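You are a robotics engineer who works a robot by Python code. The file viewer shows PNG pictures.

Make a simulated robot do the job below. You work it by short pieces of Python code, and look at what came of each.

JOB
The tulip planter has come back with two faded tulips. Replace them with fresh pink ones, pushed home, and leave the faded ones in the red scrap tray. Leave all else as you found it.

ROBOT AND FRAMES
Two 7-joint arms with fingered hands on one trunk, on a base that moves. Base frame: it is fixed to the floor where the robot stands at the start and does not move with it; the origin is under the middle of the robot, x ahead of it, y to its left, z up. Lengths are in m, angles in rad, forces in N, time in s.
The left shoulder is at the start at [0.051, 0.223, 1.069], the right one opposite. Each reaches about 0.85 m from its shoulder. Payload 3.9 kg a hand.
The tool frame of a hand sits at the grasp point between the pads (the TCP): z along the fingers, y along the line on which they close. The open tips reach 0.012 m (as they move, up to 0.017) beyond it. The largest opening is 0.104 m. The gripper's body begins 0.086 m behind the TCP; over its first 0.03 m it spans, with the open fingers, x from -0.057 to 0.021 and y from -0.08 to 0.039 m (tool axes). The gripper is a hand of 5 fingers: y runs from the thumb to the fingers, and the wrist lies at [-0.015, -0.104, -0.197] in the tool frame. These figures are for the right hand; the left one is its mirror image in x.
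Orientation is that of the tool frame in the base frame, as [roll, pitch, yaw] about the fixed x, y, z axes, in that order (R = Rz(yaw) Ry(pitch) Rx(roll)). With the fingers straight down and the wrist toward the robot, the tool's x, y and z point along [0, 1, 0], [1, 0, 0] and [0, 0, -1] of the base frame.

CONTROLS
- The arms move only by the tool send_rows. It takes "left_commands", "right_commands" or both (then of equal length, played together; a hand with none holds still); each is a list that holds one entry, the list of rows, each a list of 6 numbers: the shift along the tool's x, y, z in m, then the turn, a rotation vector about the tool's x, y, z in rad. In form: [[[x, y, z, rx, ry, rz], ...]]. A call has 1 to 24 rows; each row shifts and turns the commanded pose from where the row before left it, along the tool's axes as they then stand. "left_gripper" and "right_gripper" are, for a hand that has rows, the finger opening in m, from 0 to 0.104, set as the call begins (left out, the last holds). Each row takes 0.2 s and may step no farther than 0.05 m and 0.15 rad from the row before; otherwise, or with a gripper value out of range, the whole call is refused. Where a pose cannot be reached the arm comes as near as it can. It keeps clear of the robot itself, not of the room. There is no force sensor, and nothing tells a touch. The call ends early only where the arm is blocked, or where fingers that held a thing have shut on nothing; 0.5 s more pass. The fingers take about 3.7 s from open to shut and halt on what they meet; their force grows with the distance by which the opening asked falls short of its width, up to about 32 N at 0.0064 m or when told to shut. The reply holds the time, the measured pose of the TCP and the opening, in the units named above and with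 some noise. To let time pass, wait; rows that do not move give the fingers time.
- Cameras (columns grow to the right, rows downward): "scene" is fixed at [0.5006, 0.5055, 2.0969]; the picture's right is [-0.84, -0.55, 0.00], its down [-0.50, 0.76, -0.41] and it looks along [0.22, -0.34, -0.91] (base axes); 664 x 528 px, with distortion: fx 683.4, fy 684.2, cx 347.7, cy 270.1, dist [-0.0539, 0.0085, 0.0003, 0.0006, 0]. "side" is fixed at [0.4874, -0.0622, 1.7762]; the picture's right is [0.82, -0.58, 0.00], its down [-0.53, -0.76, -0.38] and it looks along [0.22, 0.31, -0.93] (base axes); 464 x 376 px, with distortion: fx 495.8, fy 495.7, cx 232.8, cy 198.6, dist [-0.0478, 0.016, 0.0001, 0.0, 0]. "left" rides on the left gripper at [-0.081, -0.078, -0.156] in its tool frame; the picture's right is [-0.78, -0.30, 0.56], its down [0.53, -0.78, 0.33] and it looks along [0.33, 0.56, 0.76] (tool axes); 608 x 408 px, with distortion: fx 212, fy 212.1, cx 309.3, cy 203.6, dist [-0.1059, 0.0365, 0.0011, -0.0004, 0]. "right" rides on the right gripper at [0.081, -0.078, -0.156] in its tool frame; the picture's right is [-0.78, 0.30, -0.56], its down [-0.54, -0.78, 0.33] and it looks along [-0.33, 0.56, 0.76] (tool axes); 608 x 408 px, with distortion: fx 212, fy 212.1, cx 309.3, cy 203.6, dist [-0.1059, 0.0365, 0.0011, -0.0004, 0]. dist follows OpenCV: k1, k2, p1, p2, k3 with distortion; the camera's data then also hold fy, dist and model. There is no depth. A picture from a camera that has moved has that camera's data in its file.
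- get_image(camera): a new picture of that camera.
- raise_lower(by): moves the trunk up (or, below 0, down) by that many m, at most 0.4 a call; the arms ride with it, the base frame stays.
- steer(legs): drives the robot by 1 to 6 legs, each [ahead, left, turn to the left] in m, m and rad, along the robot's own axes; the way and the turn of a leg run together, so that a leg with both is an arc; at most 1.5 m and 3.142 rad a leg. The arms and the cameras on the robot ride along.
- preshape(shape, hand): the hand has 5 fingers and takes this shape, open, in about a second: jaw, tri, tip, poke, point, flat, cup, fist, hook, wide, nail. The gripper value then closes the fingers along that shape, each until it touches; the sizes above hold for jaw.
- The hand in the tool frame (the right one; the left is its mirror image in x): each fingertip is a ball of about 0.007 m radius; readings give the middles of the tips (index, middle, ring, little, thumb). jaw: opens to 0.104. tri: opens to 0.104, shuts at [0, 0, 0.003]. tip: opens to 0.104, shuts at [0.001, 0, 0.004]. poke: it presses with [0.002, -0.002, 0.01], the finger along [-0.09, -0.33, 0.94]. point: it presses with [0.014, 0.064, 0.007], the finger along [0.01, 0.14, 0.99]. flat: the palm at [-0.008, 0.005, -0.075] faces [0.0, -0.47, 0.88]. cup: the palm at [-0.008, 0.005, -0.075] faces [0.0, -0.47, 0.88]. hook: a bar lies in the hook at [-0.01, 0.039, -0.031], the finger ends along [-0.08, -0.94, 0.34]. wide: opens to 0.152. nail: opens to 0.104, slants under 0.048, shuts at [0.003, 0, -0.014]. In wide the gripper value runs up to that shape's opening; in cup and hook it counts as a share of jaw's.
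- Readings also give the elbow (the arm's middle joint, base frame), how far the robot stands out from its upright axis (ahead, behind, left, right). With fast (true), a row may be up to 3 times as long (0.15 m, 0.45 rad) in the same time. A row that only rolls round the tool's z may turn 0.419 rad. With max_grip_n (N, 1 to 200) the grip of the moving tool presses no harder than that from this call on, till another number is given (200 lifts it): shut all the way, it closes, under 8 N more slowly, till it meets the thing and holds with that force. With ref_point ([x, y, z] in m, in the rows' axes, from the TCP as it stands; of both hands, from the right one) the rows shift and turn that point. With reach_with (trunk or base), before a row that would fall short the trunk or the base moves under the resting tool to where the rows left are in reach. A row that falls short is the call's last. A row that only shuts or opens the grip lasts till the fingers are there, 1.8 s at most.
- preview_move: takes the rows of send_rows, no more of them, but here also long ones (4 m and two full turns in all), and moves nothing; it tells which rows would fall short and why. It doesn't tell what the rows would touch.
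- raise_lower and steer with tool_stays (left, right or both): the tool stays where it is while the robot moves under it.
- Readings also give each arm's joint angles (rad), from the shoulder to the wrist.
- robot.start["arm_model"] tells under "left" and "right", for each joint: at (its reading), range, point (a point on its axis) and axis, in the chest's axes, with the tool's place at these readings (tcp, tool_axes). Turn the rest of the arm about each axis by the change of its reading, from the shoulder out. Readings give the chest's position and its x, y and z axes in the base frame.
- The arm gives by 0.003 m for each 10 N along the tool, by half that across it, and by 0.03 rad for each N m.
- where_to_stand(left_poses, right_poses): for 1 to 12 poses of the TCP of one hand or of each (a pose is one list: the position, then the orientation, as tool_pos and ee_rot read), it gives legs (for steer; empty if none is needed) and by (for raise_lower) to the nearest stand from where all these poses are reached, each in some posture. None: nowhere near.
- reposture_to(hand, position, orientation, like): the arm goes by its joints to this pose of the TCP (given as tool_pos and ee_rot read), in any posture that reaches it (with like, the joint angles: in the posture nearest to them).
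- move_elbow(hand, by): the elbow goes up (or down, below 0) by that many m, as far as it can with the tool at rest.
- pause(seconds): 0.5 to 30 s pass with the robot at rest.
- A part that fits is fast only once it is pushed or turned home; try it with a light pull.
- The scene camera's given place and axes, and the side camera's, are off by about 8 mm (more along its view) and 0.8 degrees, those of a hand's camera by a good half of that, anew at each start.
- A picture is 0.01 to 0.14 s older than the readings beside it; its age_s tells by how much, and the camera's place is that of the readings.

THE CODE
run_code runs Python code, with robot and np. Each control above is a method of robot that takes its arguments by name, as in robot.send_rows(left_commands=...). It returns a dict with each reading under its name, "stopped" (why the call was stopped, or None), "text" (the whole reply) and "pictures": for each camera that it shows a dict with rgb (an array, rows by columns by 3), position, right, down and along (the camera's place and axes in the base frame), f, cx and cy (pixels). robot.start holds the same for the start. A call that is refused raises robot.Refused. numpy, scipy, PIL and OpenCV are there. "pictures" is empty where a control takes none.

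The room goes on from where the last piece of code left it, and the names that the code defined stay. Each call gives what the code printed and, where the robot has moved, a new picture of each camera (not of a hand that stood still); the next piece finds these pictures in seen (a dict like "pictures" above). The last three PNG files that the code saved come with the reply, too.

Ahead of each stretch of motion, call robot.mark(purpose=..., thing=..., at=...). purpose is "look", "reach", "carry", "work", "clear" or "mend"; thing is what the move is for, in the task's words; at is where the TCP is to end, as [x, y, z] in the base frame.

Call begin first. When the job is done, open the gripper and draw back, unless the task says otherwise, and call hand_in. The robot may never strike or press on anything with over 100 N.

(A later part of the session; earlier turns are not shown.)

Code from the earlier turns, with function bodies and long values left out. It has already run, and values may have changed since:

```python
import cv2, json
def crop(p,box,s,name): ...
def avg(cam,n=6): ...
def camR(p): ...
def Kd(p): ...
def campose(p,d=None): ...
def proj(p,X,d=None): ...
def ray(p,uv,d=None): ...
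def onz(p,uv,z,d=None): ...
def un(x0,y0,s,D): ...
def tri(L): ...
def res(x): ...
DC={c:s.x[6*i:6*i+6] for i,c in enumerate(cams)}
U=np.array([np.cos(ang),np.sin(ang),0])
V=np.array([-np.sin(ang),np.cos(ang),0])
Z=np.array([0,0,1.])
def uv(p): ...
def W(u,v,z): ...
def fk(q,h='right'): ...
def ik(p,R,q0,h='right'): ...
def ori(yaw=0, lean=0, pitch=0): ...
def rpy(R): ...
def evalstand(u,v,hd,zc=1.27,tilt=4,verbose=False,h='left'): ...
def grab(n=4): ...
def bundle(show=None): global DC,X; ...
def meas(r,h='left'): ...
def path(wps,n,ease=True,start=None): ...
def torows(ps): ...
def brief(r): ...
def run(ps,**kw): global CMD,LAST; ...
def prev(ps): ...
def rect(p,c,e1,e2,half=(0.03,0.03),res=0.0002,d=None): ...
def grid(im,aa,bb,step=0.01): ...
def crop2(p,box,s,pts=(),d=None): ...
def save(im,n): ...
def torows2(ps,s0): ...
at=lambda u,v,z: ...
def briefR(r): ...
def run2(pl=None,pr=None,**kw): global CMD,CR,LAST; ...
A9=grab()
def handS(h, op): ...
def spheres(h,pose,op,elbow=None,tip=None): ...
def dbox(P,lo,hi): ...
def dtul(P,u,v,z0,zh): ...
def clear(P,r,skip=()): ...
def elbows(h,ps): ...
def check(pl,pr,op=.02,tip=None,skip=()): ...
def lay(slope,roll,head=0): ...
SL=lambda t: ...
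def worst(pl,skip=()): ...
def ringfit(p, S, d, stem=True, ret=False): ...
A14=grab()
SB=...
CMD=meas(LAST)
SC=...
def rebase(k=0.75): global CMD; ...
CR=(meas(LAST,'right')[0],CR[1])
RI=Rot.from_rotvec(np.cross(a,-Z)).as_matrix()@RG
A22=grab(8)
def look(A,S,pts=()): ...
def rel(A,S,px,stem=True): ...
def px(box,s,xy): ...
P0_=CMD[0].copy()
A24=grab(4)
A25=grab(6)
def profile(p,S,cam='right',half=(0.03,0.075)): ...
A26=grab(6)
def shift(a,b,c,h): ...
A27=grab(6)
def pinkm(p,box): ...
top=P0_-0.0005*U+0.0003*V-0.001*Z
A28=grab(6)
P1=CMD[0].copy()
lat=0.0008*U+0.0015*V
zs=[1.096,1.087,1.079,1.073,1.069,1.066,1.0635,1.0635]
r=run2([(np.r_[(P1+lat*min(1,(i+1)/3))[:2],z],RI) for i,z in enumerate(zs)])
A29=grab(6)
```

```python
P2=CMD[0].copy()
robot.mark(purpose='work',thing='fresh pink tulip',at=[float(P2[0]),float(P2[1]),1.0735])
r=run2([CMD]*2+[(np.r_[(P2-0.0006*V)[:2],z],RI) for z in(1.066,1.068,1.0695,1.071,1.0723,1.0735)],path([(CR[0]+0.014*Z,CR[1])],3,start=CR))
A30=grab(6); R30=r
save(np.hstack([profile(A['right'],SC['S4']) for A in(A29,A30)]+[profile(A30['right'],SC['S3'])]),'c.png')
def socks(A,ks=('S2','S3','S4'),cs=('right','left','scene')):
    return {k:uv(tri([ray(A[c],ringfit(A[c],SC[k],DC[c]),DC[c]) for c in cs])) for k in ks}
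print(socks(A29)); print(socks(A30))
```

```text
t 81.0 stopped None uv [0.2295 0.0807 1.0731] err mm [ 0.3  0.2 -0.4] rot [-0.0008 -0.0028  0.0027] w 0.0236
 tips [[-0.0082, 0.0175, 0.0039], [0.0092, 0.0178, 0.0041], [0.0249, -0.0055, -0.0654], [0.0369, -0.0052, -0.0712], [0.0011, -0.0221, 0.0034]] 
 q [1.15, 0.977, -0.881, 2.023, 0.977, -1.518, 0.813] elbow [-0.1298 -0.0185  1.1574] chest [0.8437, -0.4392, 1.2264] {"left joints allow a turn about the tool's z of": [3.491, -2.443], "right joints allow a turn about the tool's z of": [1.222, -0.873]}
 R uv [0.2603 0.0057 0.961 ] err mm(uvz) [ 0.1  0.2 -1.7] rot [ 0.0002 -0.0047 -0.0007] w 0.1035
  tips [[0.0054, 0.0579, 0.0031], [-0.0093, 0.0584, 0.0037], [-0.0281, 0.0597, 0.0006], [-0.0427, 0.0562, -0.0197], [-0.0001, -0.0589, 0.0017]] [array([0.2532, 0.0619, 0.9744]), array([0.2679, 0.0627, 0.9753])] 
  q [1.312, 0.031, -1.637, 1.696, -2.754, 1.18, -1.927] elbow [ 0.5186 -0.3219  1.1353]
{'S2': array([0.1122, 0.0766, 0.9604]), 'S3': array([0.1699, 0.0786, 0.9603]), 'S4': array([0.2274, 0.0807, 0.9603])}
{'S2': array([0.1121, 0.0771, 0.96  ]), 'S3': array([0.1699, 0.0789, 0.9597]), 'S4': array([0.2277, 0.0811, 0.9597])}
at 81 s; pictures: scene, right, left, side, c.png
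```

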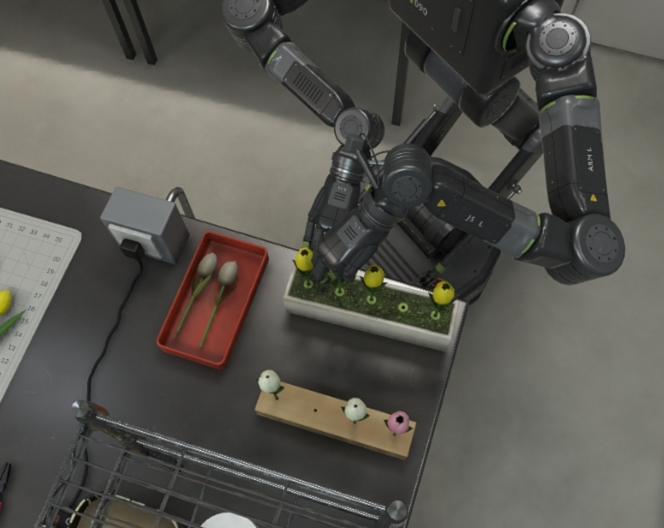

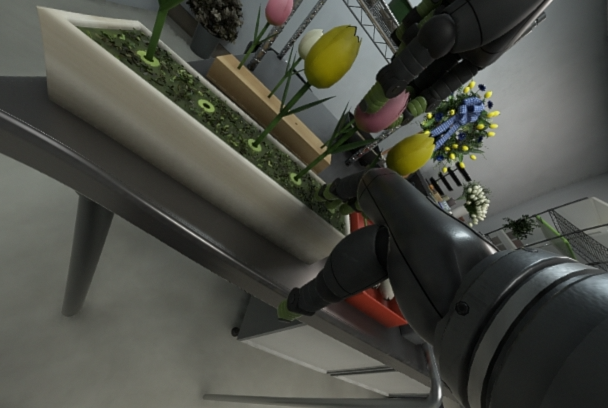

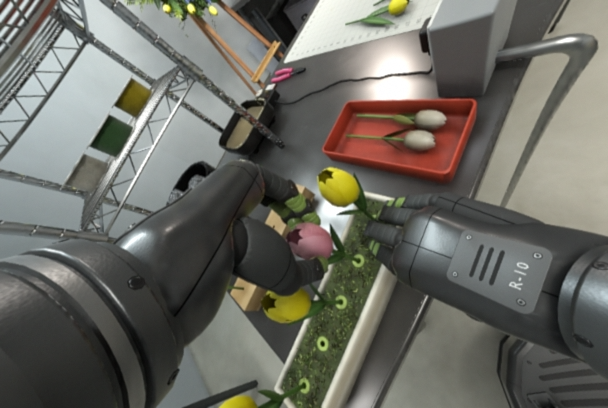

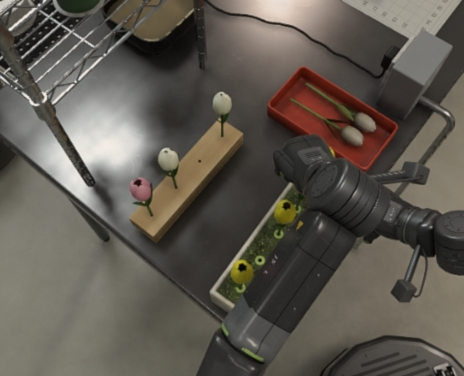

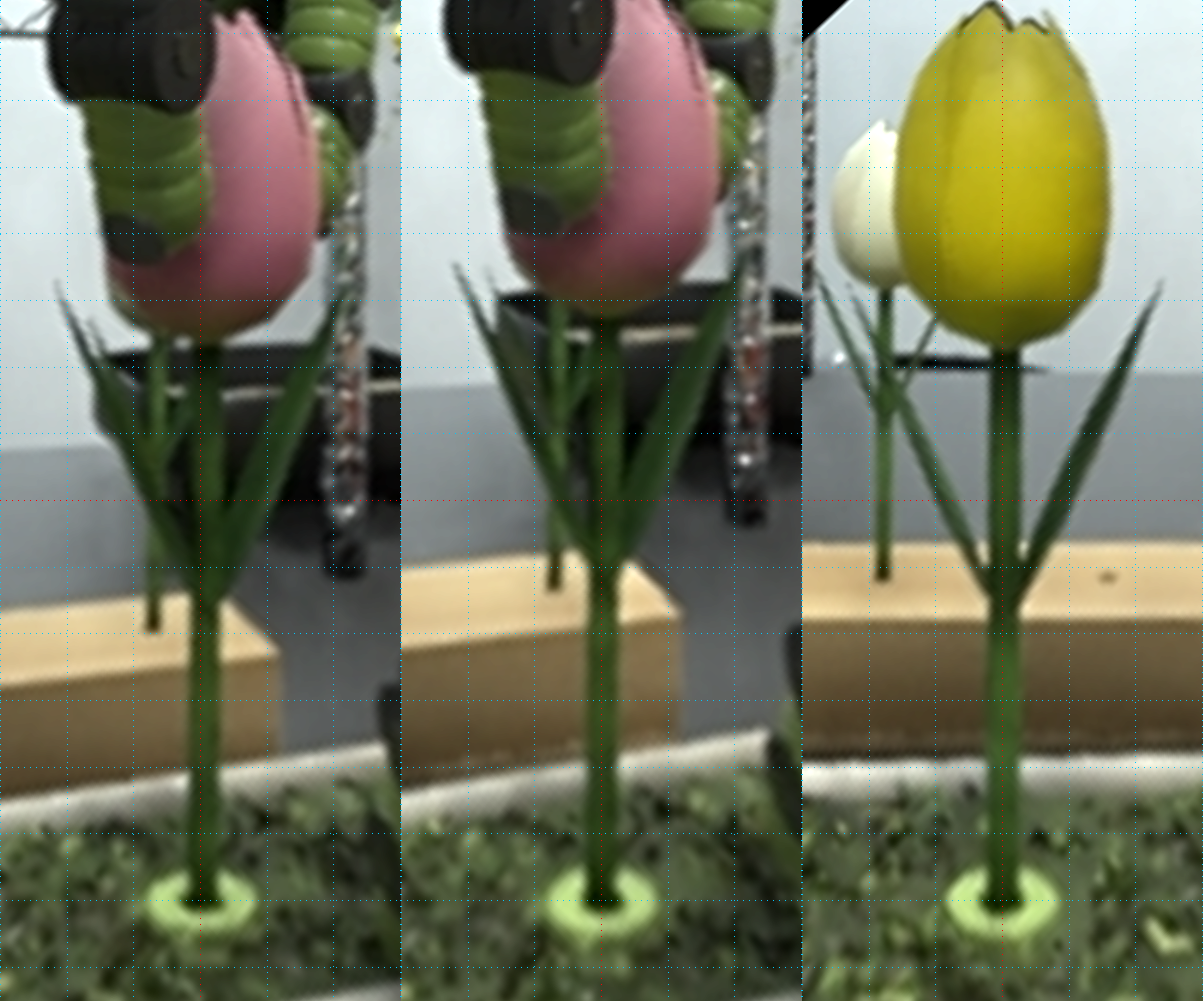

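```python
def profile2(p,S,zc=0.09,half=(0.026,0.052),res=0.0001,cam='right'):
    d=DC[cam]; C=ringfit(p,S,d); c,w=ray(p,C,d); S2_=tri([(c,w),(S,Z)]); S2_=c+w*((S2_-c)@w)
    e1=np.cross(w,Z); e1/=np.linalg.norm(e1); print(uv(S2_),uv(c))
    im,aa,bb=rect(p,S2_+[0,0,zc],e1,Z,half,res=res,d=d)
    return grid(np.clip(im*1.4,0,255).astype(np.uint8),aa,bb)
save(np.hstack([profile2(A9['right'],SB['S4']),profile2(A25['right'],SC['S4']),profile2(A29['right'],SC['S4'])]),'a.png')
save(np.hstack([profile2(A14['right'],SB['S2']),profile2(A9['right'],SB['S3']),profile2(A29['right'],SC['S3'])]),'b.png')
```

```text
[0.2292 0.0833 0.9592] [ 0.1597 -0.1169  1.072 ]
[0.2271 0.0806 0.9602] [ 0.1653 -0.1179  1.0737]
[0.2271 0.0806 0.9601] [ 0.1652 -0.1181  1.0736]
[0.113  0.0823 0.9594] [ 0.0471 -0.1145  1.0847]
[0.1715 0.0829 0.9595] [ 0.1597 -0.1169  1.072 ]
[0.1698 0.0784 0.9603] [ 0.1652 -0.1181  1.0736]
at 81 s; pictures: a.png, b.png
```

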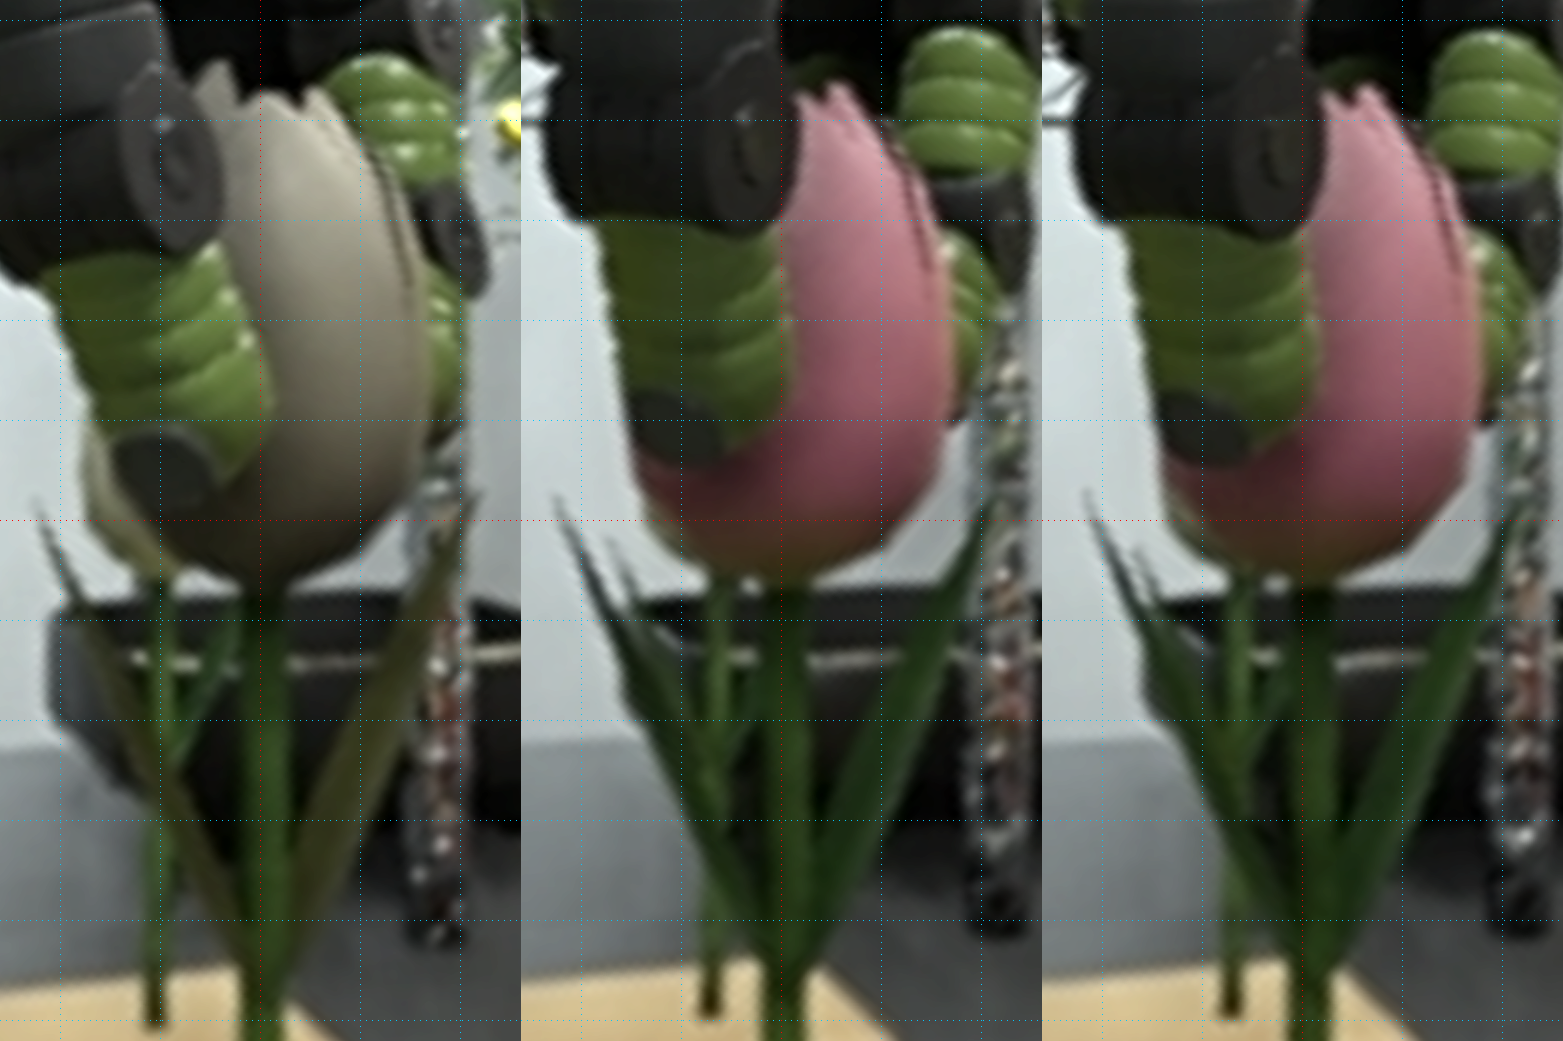

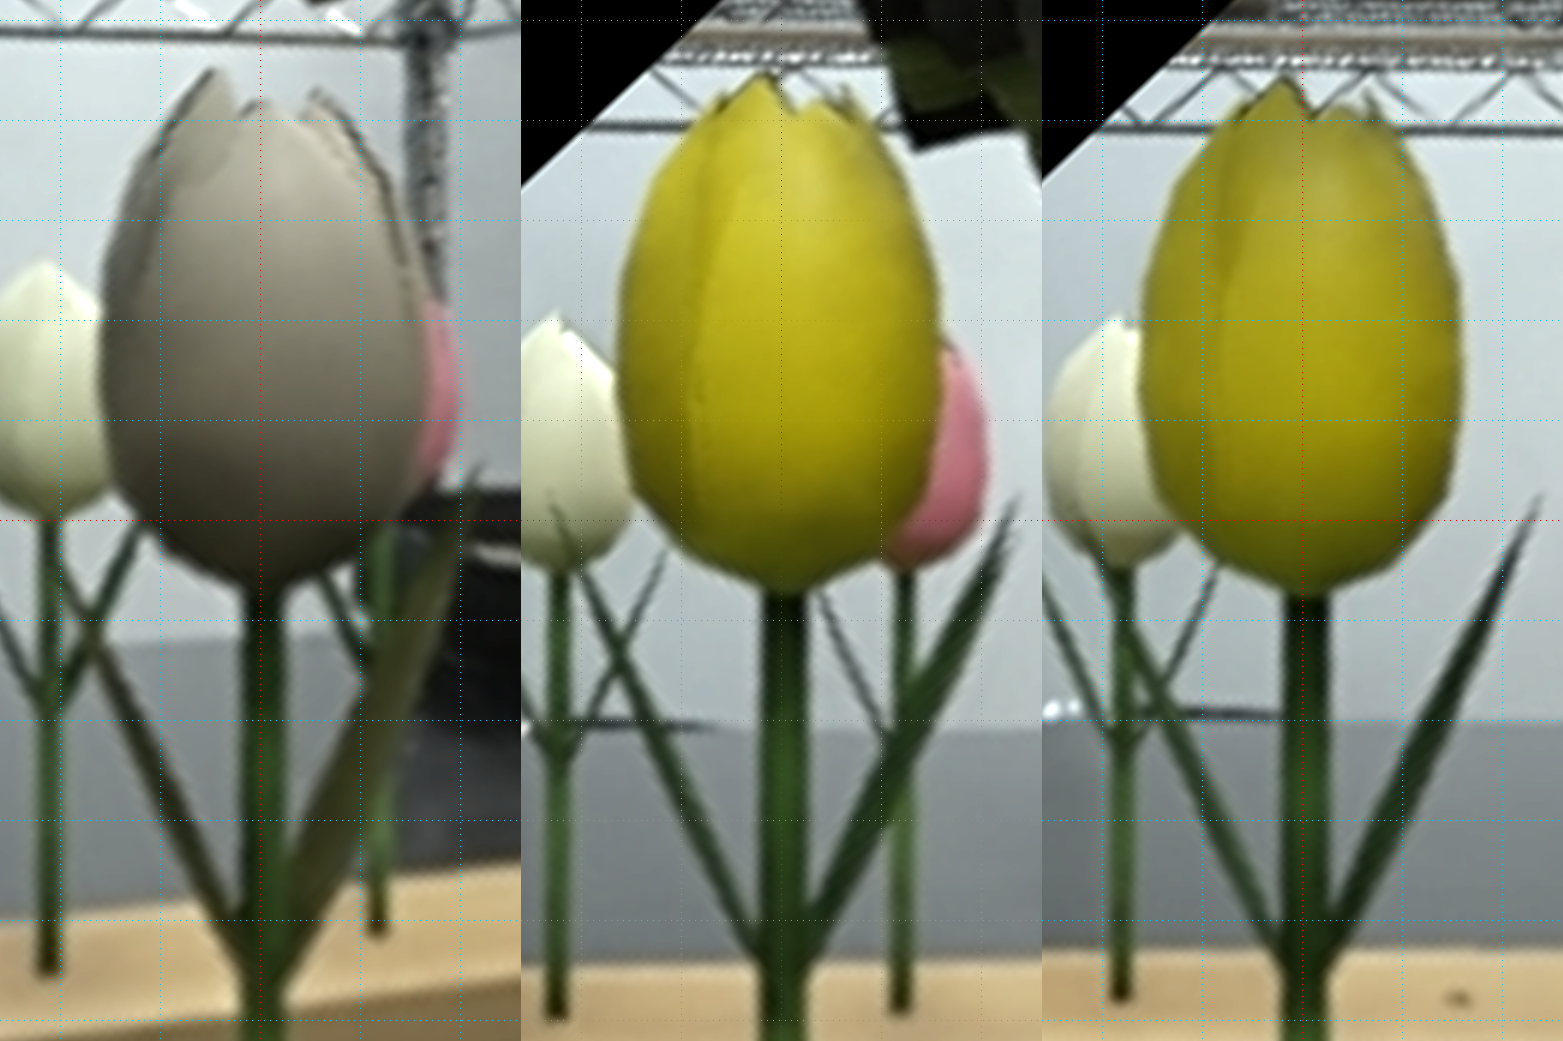

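```python
top=np.r_[(P1+0.0004*U+0.0004*V)[:2],1.1110]
robot.mark(purpose='mend',thing='fresh pink tulip',at=top.tolist())
r=run2(path([(top,RI)],6),max_grip_n=24)
A31=grab(6); R31=r
look(A31,SC['S4'])
```

```text
t 82.4 stopped None uv [0.2287 0.0787 1.1107] err mm [ 0.4 -1.4 -0.3] rot [-0.0011 -0.0006  0.0007] w 0.0217
 tips [[-0.0085, 0.0182, 0.0044], [0.0101, 0.0181, 0.0046], [0.0249, -0.0055, -0.0654], [0.0369, -0.0052, -0.0712], [0.0002, -0.0213, 0.0029]] 
 q [1.23, 0.953, -0.848, 2.002, 1.035, -1.604, 0.794] elbow [-0.1193 -0.013   1.1688] chest [0.8438, -0.4392, 1.2264] {"left joints allow a turn about the tool's z of": [3.316, -2.618]}
 R uv [0.2603 0.0056 0.9609] err mm(uvz) [ 0.1  0.1 -1.8] rot [ 0.0002 -0.0047 -0.0007] w 0.1035
  tips [[0.0054, 0.0579, 0.0031], [-0.0093, 0.0584, 0.0037], [-0.0281, 0.0597, 0.0006], [-0.0427, 0.0562, -0.0197], [-0.0001, -0.0589, 0.0017]] [array([0.2532, 0.0618, 0.9743]), array([0.2679, 0.0626, 0.9752])] 
  q [1.312, 0.031, -1.637, 1.696, -2.754, 1.18, -1.927] elbow [ 0.5186 -0.3219  1.1353]
right (np.int64(261), np.int64(134), np.int64(341), np.int64(214)) 8
left (np.int64(346), np.int64(243), np.int64(386), np.int64(283)) 16
scene (np.int64(319), np.int64(269), np.int64(359), np.int64(309)) 16
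at 82 s; pictures: scene, left, side, a.png, b.png
```

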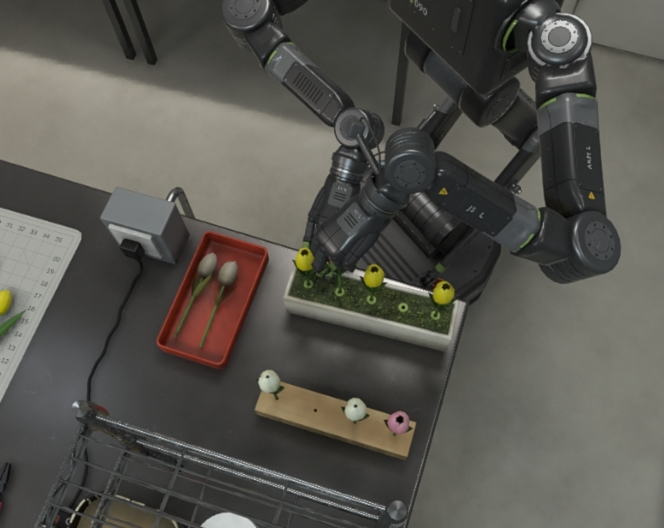

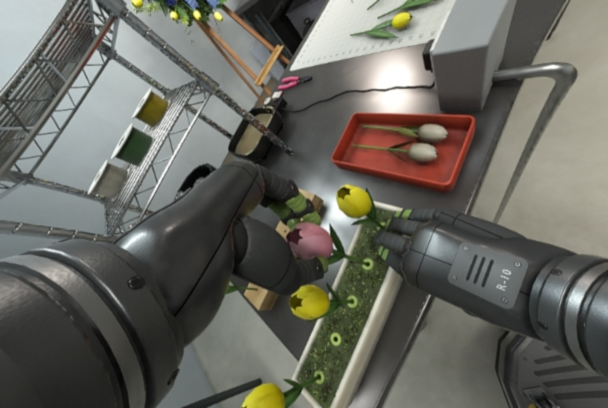

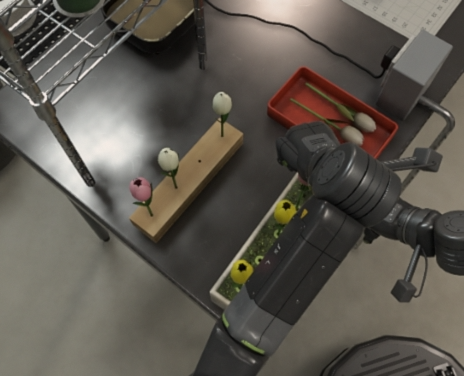

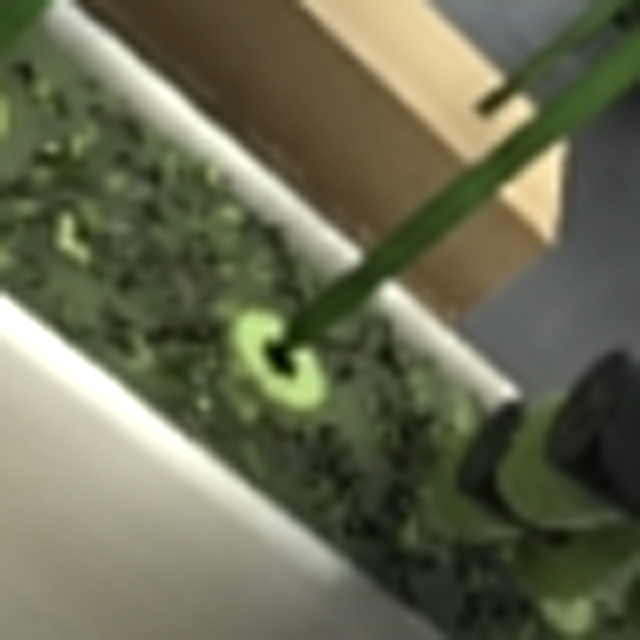

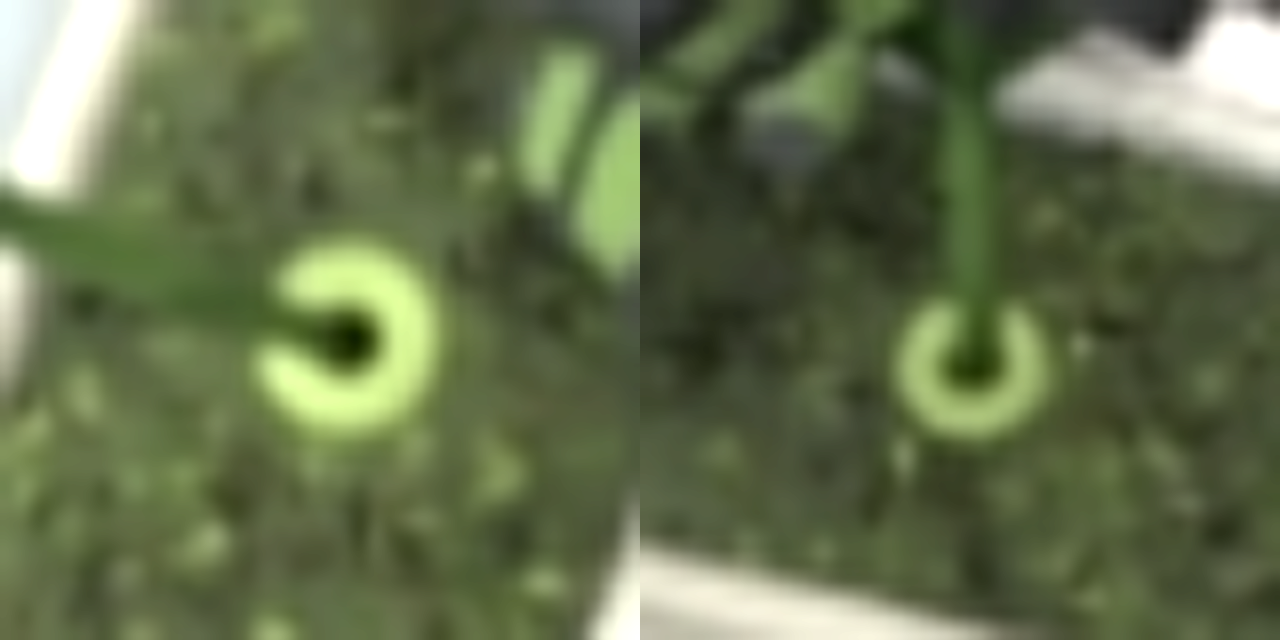

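```python
P1=CMD[0].copy(); PL=(P2-0.0006*V-0.0004*U)
robot.mark(purpose='work',thing='fresh pink tulip',at=[float(PL[0]),float(PL[1]),1.069])
seq=[(P1+0.0002*(U+V)-z*Z,RI) for z in(.002,.005,.009)]+[(np.r_[(P1+(PL-P1)*f)[:2],z],RI) for f,z in((.5,1.095),(.8,1.086),(1,1.078),(1,1.0735))]
r=run2(seq)
A32=grab(6); R32=r
assert abs(meas(r)[0][2]-CMD[0][2])<0.0015
r=run2([(np.r_[PL[:2],z],RI) for z in(1.070,1.067,1.064,1.0615,1.0615,1.0615)])
A33=grab(6); R33=r
save(np.hstack([profile2(A['right'],SC['S4']) for A in(A30,A32,A33)]),'a.png')
```

```text
t 84.2 stopped None uv [0.2287 0.0804 1.0728] err mm [ 0.  -0.2 -0.7] rot [-0.0033 -0.0008  0.0017] w 0.0217
 tips [[-0.0085, 0.0182, 0.0044], [0.0101, 0.0181, 0.0046], [0.0249, -0.0055, -0.0654], [0.0369, -0.0052, -0.0712], [0.0002, -0.0213, 0.0029]] 
 q [1.143, 0.974, -0.871, 2.023, 0.974, -1.524, 0.81] elbow [-0.1306 -0.0181  1.1564] chest [0.8437, -0.4392, 1.2264] {"left joints allow a turn about the tool's z of": [3.491, -2.443]}
 R uv [0.2602 0.0057 0.9609] err mm(uvz) [ 0.   0.3 -1.8] rot [ 0.0002 -0.0047 -0.0007] w 0.1035
  tips [[0.0054, 0.0579, 0.0031], [-0.0093, 0.0584, 0.0037], [-0.0281, 0.0597, 0.0006], [-0.0427, 0.0562, -0.0197], [-0.0001, -0.0589, 0.0017]] [array([0.2531, 0.062 , 0.9743]), array([0.2678, 0.0627, 0.9752])] 
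  q [1.312, 0.031, -1.637, 1.696, -2.754, 1.18, -1.927] elbow [ 0.5186 -0.3219  1.1353]
t 85.4 stopped None uv [0.2288 0.0802 1.0677] err mm [ 0.2 -0.4  6.2] rot [ 0.0055 -0.0031  0.0027] w 0.0218
 tips [[-0.0087, 0.0182, 0.0037], [0.0087, 0.0184, 0.0039], [0.0249, -0.0055, -0.0654], [0.0369, -0.0052, -0.0712], [0.0002, -0.0213, 0.0029]] 
 q [1.122, 0.981, -0.871, 2.028, 0.958, -1.503, 0.813] elbow [-0.1286 -0.0243  1.1519] chest [0.8455, -0.4409, 1.2268] {"left joints allow a turn about the tool's z of": [3.491, -2.269]}
 R uv [0.2604 0.0046 0.9614] err mm(uvz) [ 0.2 -0.8 -1.3] rot [ 0.0002 -0.0047 -0.0007] w 0.1035
  tips [[0.0054, 0.0579, 0.0031], [-0.0093, 0.0584, 0.0037], [-0.0281, 0.0597, 0.0006], [-0.0427, 0.0562, -0.0197], [-0.0001, -0.0589, 0.0017]] [array([0.2533, 0.0609, 0.9748]), array([0.268 , 0.0616, 0.9757])] 
  q [1.312, 0.03, -1.637, 1.693, -2.754, 1.178, -1.927] elbow [ 0.5186 -0.3219  1.1353]
[0.2272 0.0806 0.959 ] [ 0.1653 -0.1177  1.0843]
[0.2274 0.0805 0.9591] [ 0.1653 -0.1177  1.0842]
[0.2282 0.0803 0.9585] [ 0.1659 -0.1194  1.0843]
at 85 s; pictures: scene, left, side, a.png
```

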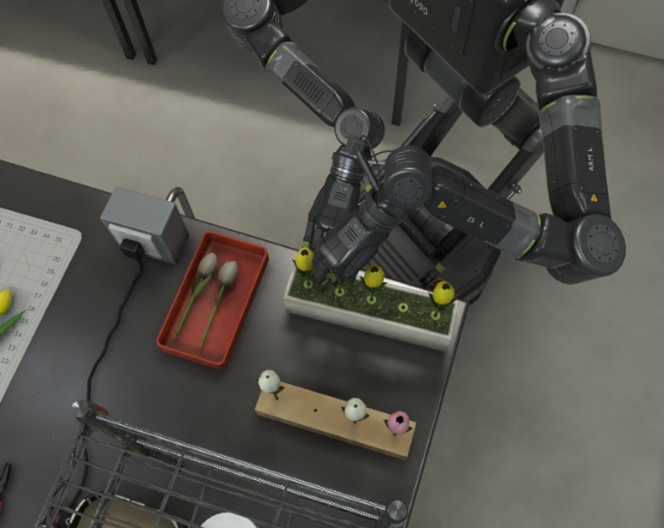

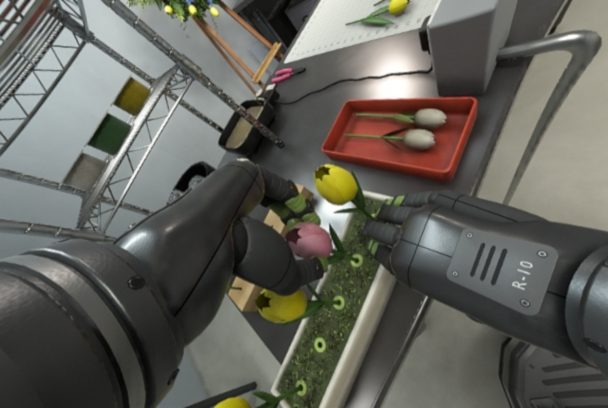

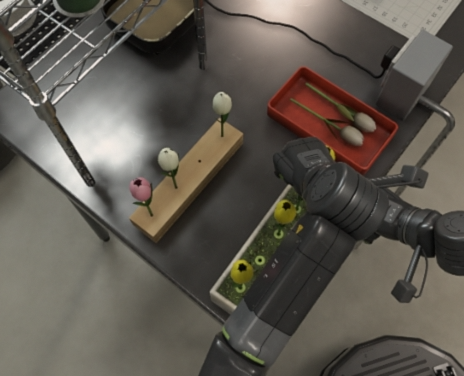

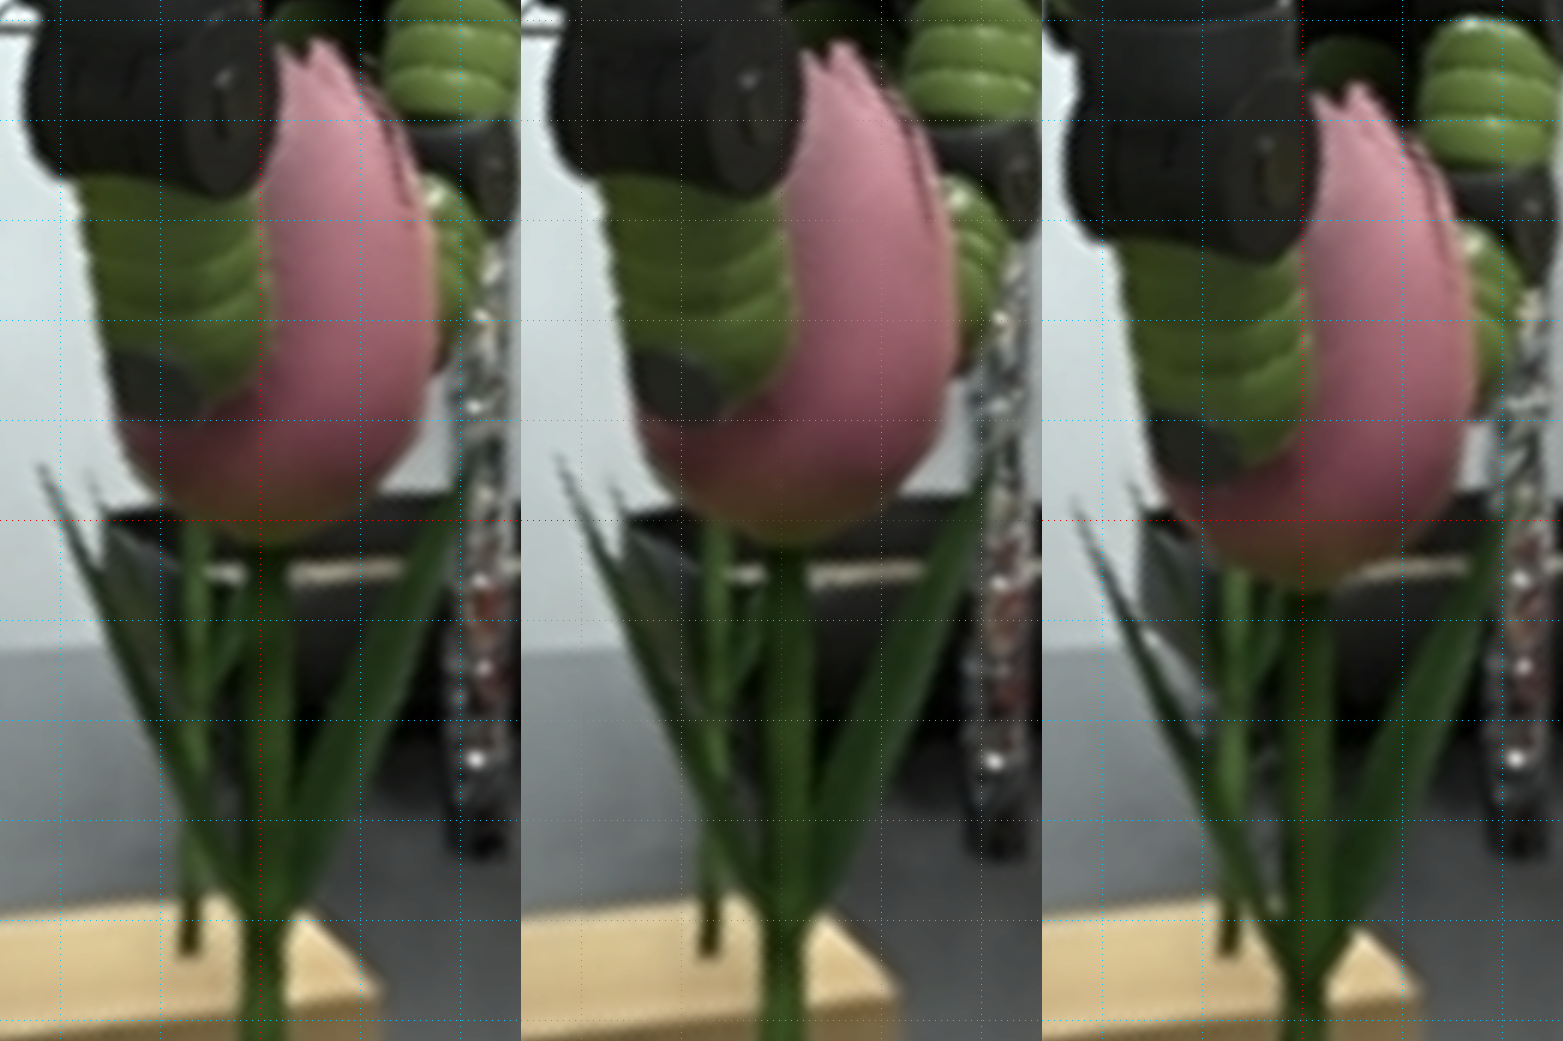

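```python
def prof3(p,S,zc=0.11,half=(0.05,0.075),res=0.0001):
    d=DC['right']; C=ringfit(p,S,d); c,w=ray(p,C,d); S2_=tri([(c,w),(S,Z)]); S2_=c+w*((S2_-c)@w)
    e1=np.cross(w,Z); e1/=np.linalg.norm(e1)
    return rect(p,S2_+[0,0,zc],e1,Z,half,res=res,d=d)[0].astype(np.float32)
def tm(a,b,box,f,m=70):
    x0,y0,x1,y1=box; A_=f(a)[y0:y1,x0:x1]; B=f(b)[y0-m:y1+m,x0-30:x1+30]
    R_=cv2.matchTemplate(B,A_,cv2.TM_CCOEFF_NORMED); _,v,_,l=cv2.minMaxLoc(R_); return (round((l[0]-30)*.1,1),round(-(l[1]-m)*.1,1),round(v,2))
pinkf=lambda a:np.clip((a[...,0]-a[...,1])/(a.sum(2)+30)*12,0,1).astype(np.float32)
grayf=lambda a:a.mean(2).astype(np.float32)
def cmp(A,ref,S):
    a,b=prof3(ref['right'],S),prof3(A['right'],S)
    print('top',tm(a,b,(545,490,680,640),pinkf),'bottom',tm(a,b,(440,930,680,1030),pinkf),'leaf',tm(a,b,(255,910,315,1040),grayf),'thumb',tm(a,b,(270,500,490,900),grayf),'hand',tm(a,b,(150,80,900,400),grayf))
save(prof3(A33['right'],SC['S4']).astype(np.uint8),'a.png')
for A in(A30,A32): cmp(A,A33,SC['S4'])
robot.mark(purpose='work',thing='fresh pink tulip',at=[float(PL[0]),float(PL[1]),1.0695])
r=run2([(np.r_[PL[:2],z],RI) for z in(1.065,1.0675,1.0683)])
A34=grab(6); cmp(A34,A33,SC['S4'])
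r=run2([(np.r_[PL[:2],z],RI) for z in(1.0690,1.0692)])
A35=grab(6); cmp(A35,A33,SC['S4'])
```

```text
top (0.5, 4.4, 0.99) bottom (-0.9, 4.8, 0.98) leaf (0.6, 4.6, 0.98) thumb (0.2, 6.4, 1.0) hand (0.5, -0.5, 0.91)
top (0.2, 4.2, 0.99) bottom (-1.0, 4.6, 0.98) leaf (0.7, 4.1, 0.98) thumb (0.4, 6.4, 1.0) hand (0.5, -0.7, 0.9)
t 86.2 stopped None uv [0.2288 0.0807 1.0676] err mm [ 0.   0.1 -0.7] rot [-0.0027 -0.0021 -0.0003] w 0.0218
 tips [[-0.0087, 0.0182, 0.0037], [0.0087, 0.0184, 0.0039], [0.0249, -0.0055, -0.0654], [0.0369, -0.0052, -0.0712], [0.0002, -0.0213, 0.0029]] 
 q [1.129, 0.977, -0.871, 2.023, 0.967, -1.513, 0.808] elbow [-0.1307 -0.0238  1.1511] chest [0.8444, -0.4399, 1.2256] {"left joints allow a turn about the tool's z of": [3.491, -2.443]}
 R uv [0.2611 0.0054 0.9604] err mm(uvz) [ 0.9 -0.1 -2.3] rot [ 0.0002 -0.0047 -0.0007] w 0.1035
  tips [[0.0054, 0.0579, 0.0031], [-0.0093, 0.0584, 0.0037], [-0.0281, 0.0597, 0.0006], [-0.0427, 0.0562, -0.0197], [-0.0001, -0.0589, 0.0017]] [array([0.254 , 0.0616, 0.9738]), array([0.2686, 0.0624, 0.9747])] 
  q [1.312, 0.031, -1.637, 1.695, -2.754, 1.18, -1.927] elbow [ 0.5186 -0.3219  1.1353]
top (0.1, -0.7, 0.99) bottom (0.3, -0.2, 0.99) leaf (0.2, -0.1, 0.99) thumb (0.4, 0.5, 1.0) hand (0.5, -1.0, 0.98)
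t 86.7 stopped None uv [0.2289 0.0805 1.0677] err mm [ 0.2 -0.1 -1.5] rot [-0.0027 -0.0021 -0.0003] w 0.0218
 tips [[-0.0087, 0.0182, 0.0037], [0.0087, 0.0184, 0.0039], [0.0249, -0.0055, -0.0654], [0.0369, -0.0052, -0.0712], [0.0002, -0.0213, 0.0029]] 
 q [1.129, 0.977, -0.871, 2.025, 0.965, -1.515, 0.81] elbow [-0.1307 -0.0238  1.1511] chest [0.8444, -0.4398, 1.2257] {"left joints allow a turn about the tool's z of": [3.491, -2.443]}
 R uv [0.2612 0.0054 0.9605] err mm(uvz) [ 1.  -0.  -2.2] rot [ 0.0002 -0.0047 -0.0007] w 0.1035
  tips [[0.0054, 0.0579, 0.0031], [-0.0093, 0.0584, 0.0037], [-0.0281, 0.0597, 0.0006], [-0.0427, 0.0562, -0.0197], [-0.0001, -0.0589, 0.0017]] [array([0.2541, 0.0617, 0.9739]), array([0.2688, 0.0624, 0.9748])] 
  q [1.312, 0.031, -1.637, 1.695, -2.754, 1.18, -1.927] elbow [ 0.5186 -0.3219  1.1353]
top (0.4, -0.8, 0.99) bottom (0.3, -0.4, 0.99) leaf (1.1, -1.9, 0.99) thumb (0.6, 0.5, 1.0) hand (0.5, -1.0, 0.98)
at 87 s; pictures: scene, side, a.png
```

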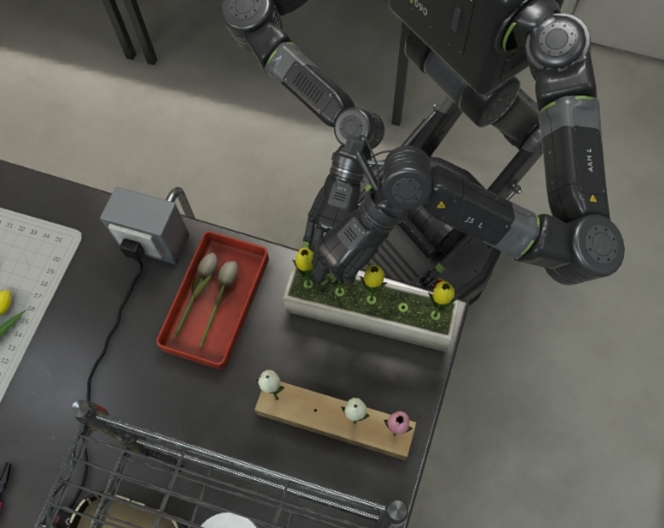

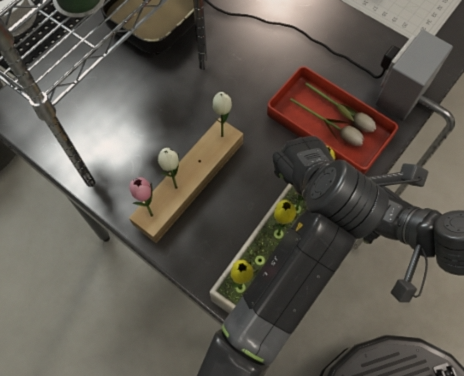

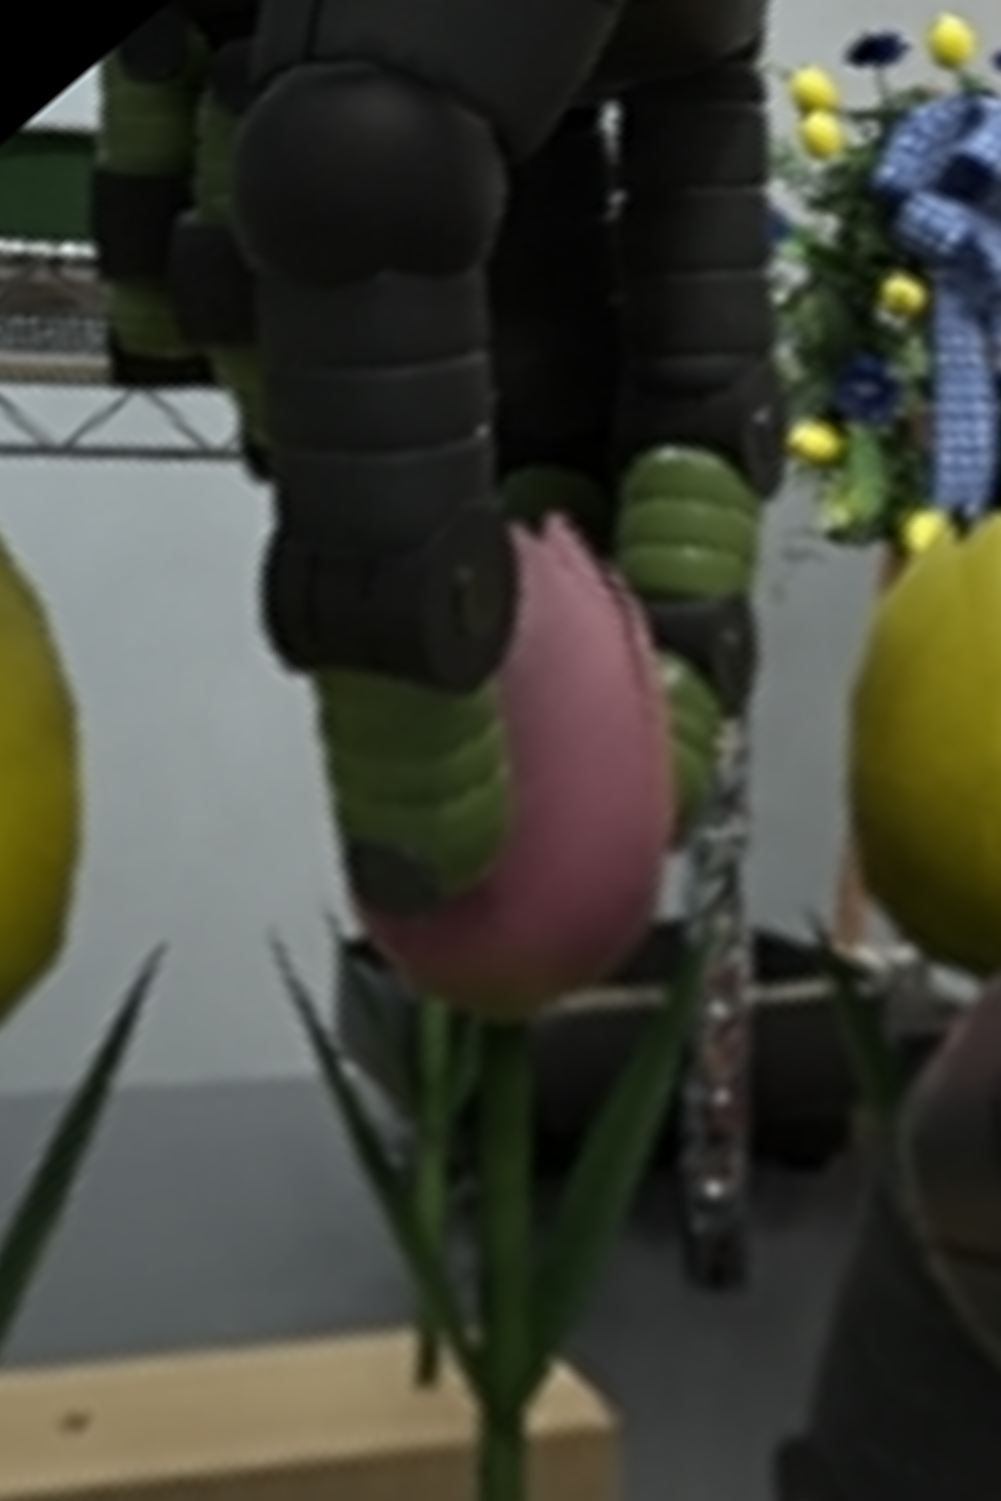

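```python
r=robot.pause(seconds=0.5); LAST=r; brief(r)
A36=grab(6); cmp(A36,A33,SC['S4']); cmp(A36,A34,SC['S4']); cmp(A32,A34,SC['S4'])
```

```text
t 87.2 stopped None uv [0.229  0.0803 1.0677] err mm [ 0.3 -0.2 -1.5] rot [-0.0027 -0.0021 -0.0003] w 0.0218
 tips [[-0.0087, 0.0182, 0.0037], [0.0087, 0.0184, 0.0039], [0.0249, -0.0055, -0.0654], [0.0369, -0.0052, -0.0712], [0.0002, -0.0213, 0.0029]] 
 q [1.129, 0.977, -0.871, 2.025, 0.965, -1.515, 0.81] elbow [-0.1307 -0.0238  1.1511] chest [0.8443, -0.4397, 1.2257] {}
top (0.5, -0.5, 0.99) bottom (0.4, -0.5, 0.99) leaf (0.6, -0.4, 0.99) thumb (0.7, 0.6, 1.0) hand (0.7, -0.9, 0.98)
top (0.4, 0.2, 0.99) bottom (0.1, -0.2, 0.99) leaf (0.4, -0.3, 0.98) thumb (0.3, 0.1, 1.0) hand (0.2, 0.1, 0.99)
top (0.0, 5.0, 0.99) bottom (-1.3, 4.8, 0.98) leaf (0.4, 4.4, 0.98) thumb (0.0, 5.9, 1.0) hand (0.0, 0.4, 0.9)
at 87 s; pictures: scene, side
```

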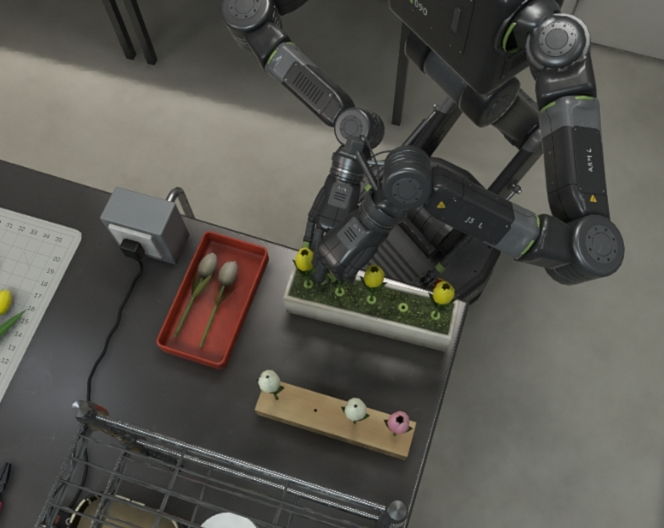

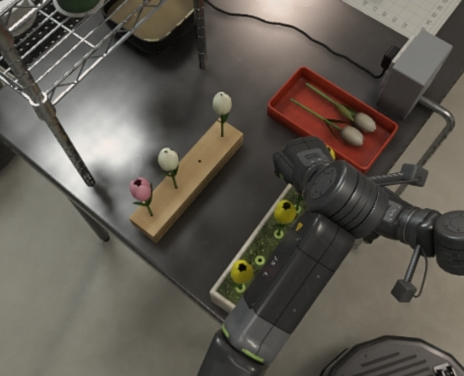

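```python
robot.mark(purpose='clear',thing='fresh pink tulip',at=[float(PL[0]),float(PL[1]),1.067])
r=run2([(np.r_[PL[:2],1.0665],RI)])
r=run2([CMD],left_gripper=0.054)
A37=grab(6); cmp(A37,A34,SC['S4'])
save(np.hstack([profile2(A['right'],SC['S4']) for A in(A36,A37)]+[profile2(A37['right'],SC['S3'])]),'a.png')
save(crop2(A37['left'],(240,140,450,380),5,[SC[k]+[0,0,z] for k in('S3','S4','S5') for z in(0,.108,.134)],DC['left']),'b.png')
```

```text
t 87.6 stopped None uv [0.2287 0.0802 1.0675] err mm [ 0.1 -0.4  1. ] rot [-0.0007  0.0004  0.0007] w 0.0218
 tips [[-0.0087, 0.0182, 0.0037], [0.0087, 0.0184, 0.0039], [0.0249, -0.0055, -0.0654], [0.0369, -0.0052, -0.0712], [0.0002, -0.0213, 0.0029]] 
 q [1.126, 0.979, -0.871, 2.028, 0.963, -1.511, 0.812] elbow [-0.1285 -0.0212  1.1533] chest [0.8444, -0.4396, 1.2257] {"left joints allow a turn about the tool's z of": [3.491, -2.443]}
 R uv [0.2612 0.0054 0.9604] err mm(uvz) [ 1.  -0.  -2.3] rot [ 0.0002 -0.0047 -0.0007] w 0.1035
  tips [[0.0054, 0.0579, 0.0031], [-0.0093, 0.0584, 0.0037], [-0.0281, 0.0597, 0.0006], [-0.0427, 0.0562, -0.0197], [-0.0001, -0.0589, 0.0017]] [array([0.2541, 0.0617, 0.9738]), array([0.2688, 0.0624, 0.9747])] 
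  q [1.312, 0.031, -1.637, 1.696, -2.754, 1.18, -1.927] elbow [ 0.5186 -0.3219  1.1353]
t 89.3 stopped None uv [0.2289 0.0809 1.0652] err mm [ 0.1  0.3 -1.3] rot [-0.0046 -0.0014  0.0017] w 0.0543
 tips [[-0.008, 0.0346, 0.0048], [0.0084, 0.0355, 0.0036], [0.025, -0.0077, -0.0558], [0.0368, -0.0081, -0.0626], [0.0004, -0.0345, 0.0028]] 
 q [1.122, 0.981, -0.873, 2.028, 0.96, -1.508, 0.812] elbow [-0.1287 -0.0209  1.1516] chest [0.8444, -0.4397, 1.2257] {"left joints allow a turn about the tool's z of": [3.491, -2.443]}
 R uv [0.2612 0.0053 0.9604] err mm(uvz) [ 0.9 -0.1 -2.3] rot [ 0.0002 -0.0047 -0.0007] w 0.1035
  tips [[0.0054, 0.0579, 0.0031], [-0.0093, 0.0584, 0.0037], [-0.0281, 0.0597, 0.0006], [-0.0427, 0.0562, -0.0197], [-0.0001, -0.0589, 0.0017]] [array([0.2541, 0.0616, 0.9738]), array([0.2687, 0.0623, 0.9747])] 
  q [1.312, 0.031, -1.637, 1.696, -2.754, 1.18, -1.927] elbow [ 0.5186 -0.3219  1.1353]
top (0.6, -0.3, 0.97) bottom (0.2, 0.0, 0.99) leaf (2.6, -5.7, 0.86) thumb (-3.0, -7.0, 0.69) hand (0.1, 0.1, 0.92)
[0.2264 0.0808 0.9606] [ 0.1649 -0.1172  1.0857]
[0.2265 0.0808 0.9606] [ 0.1649 -0.1172  1.0857]
[0.1691 0.0784 0.9611] [ 0.1649 -0.1172  1.0857]
at 89 s; pictures: scene, left, side, a.png, b.png
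```

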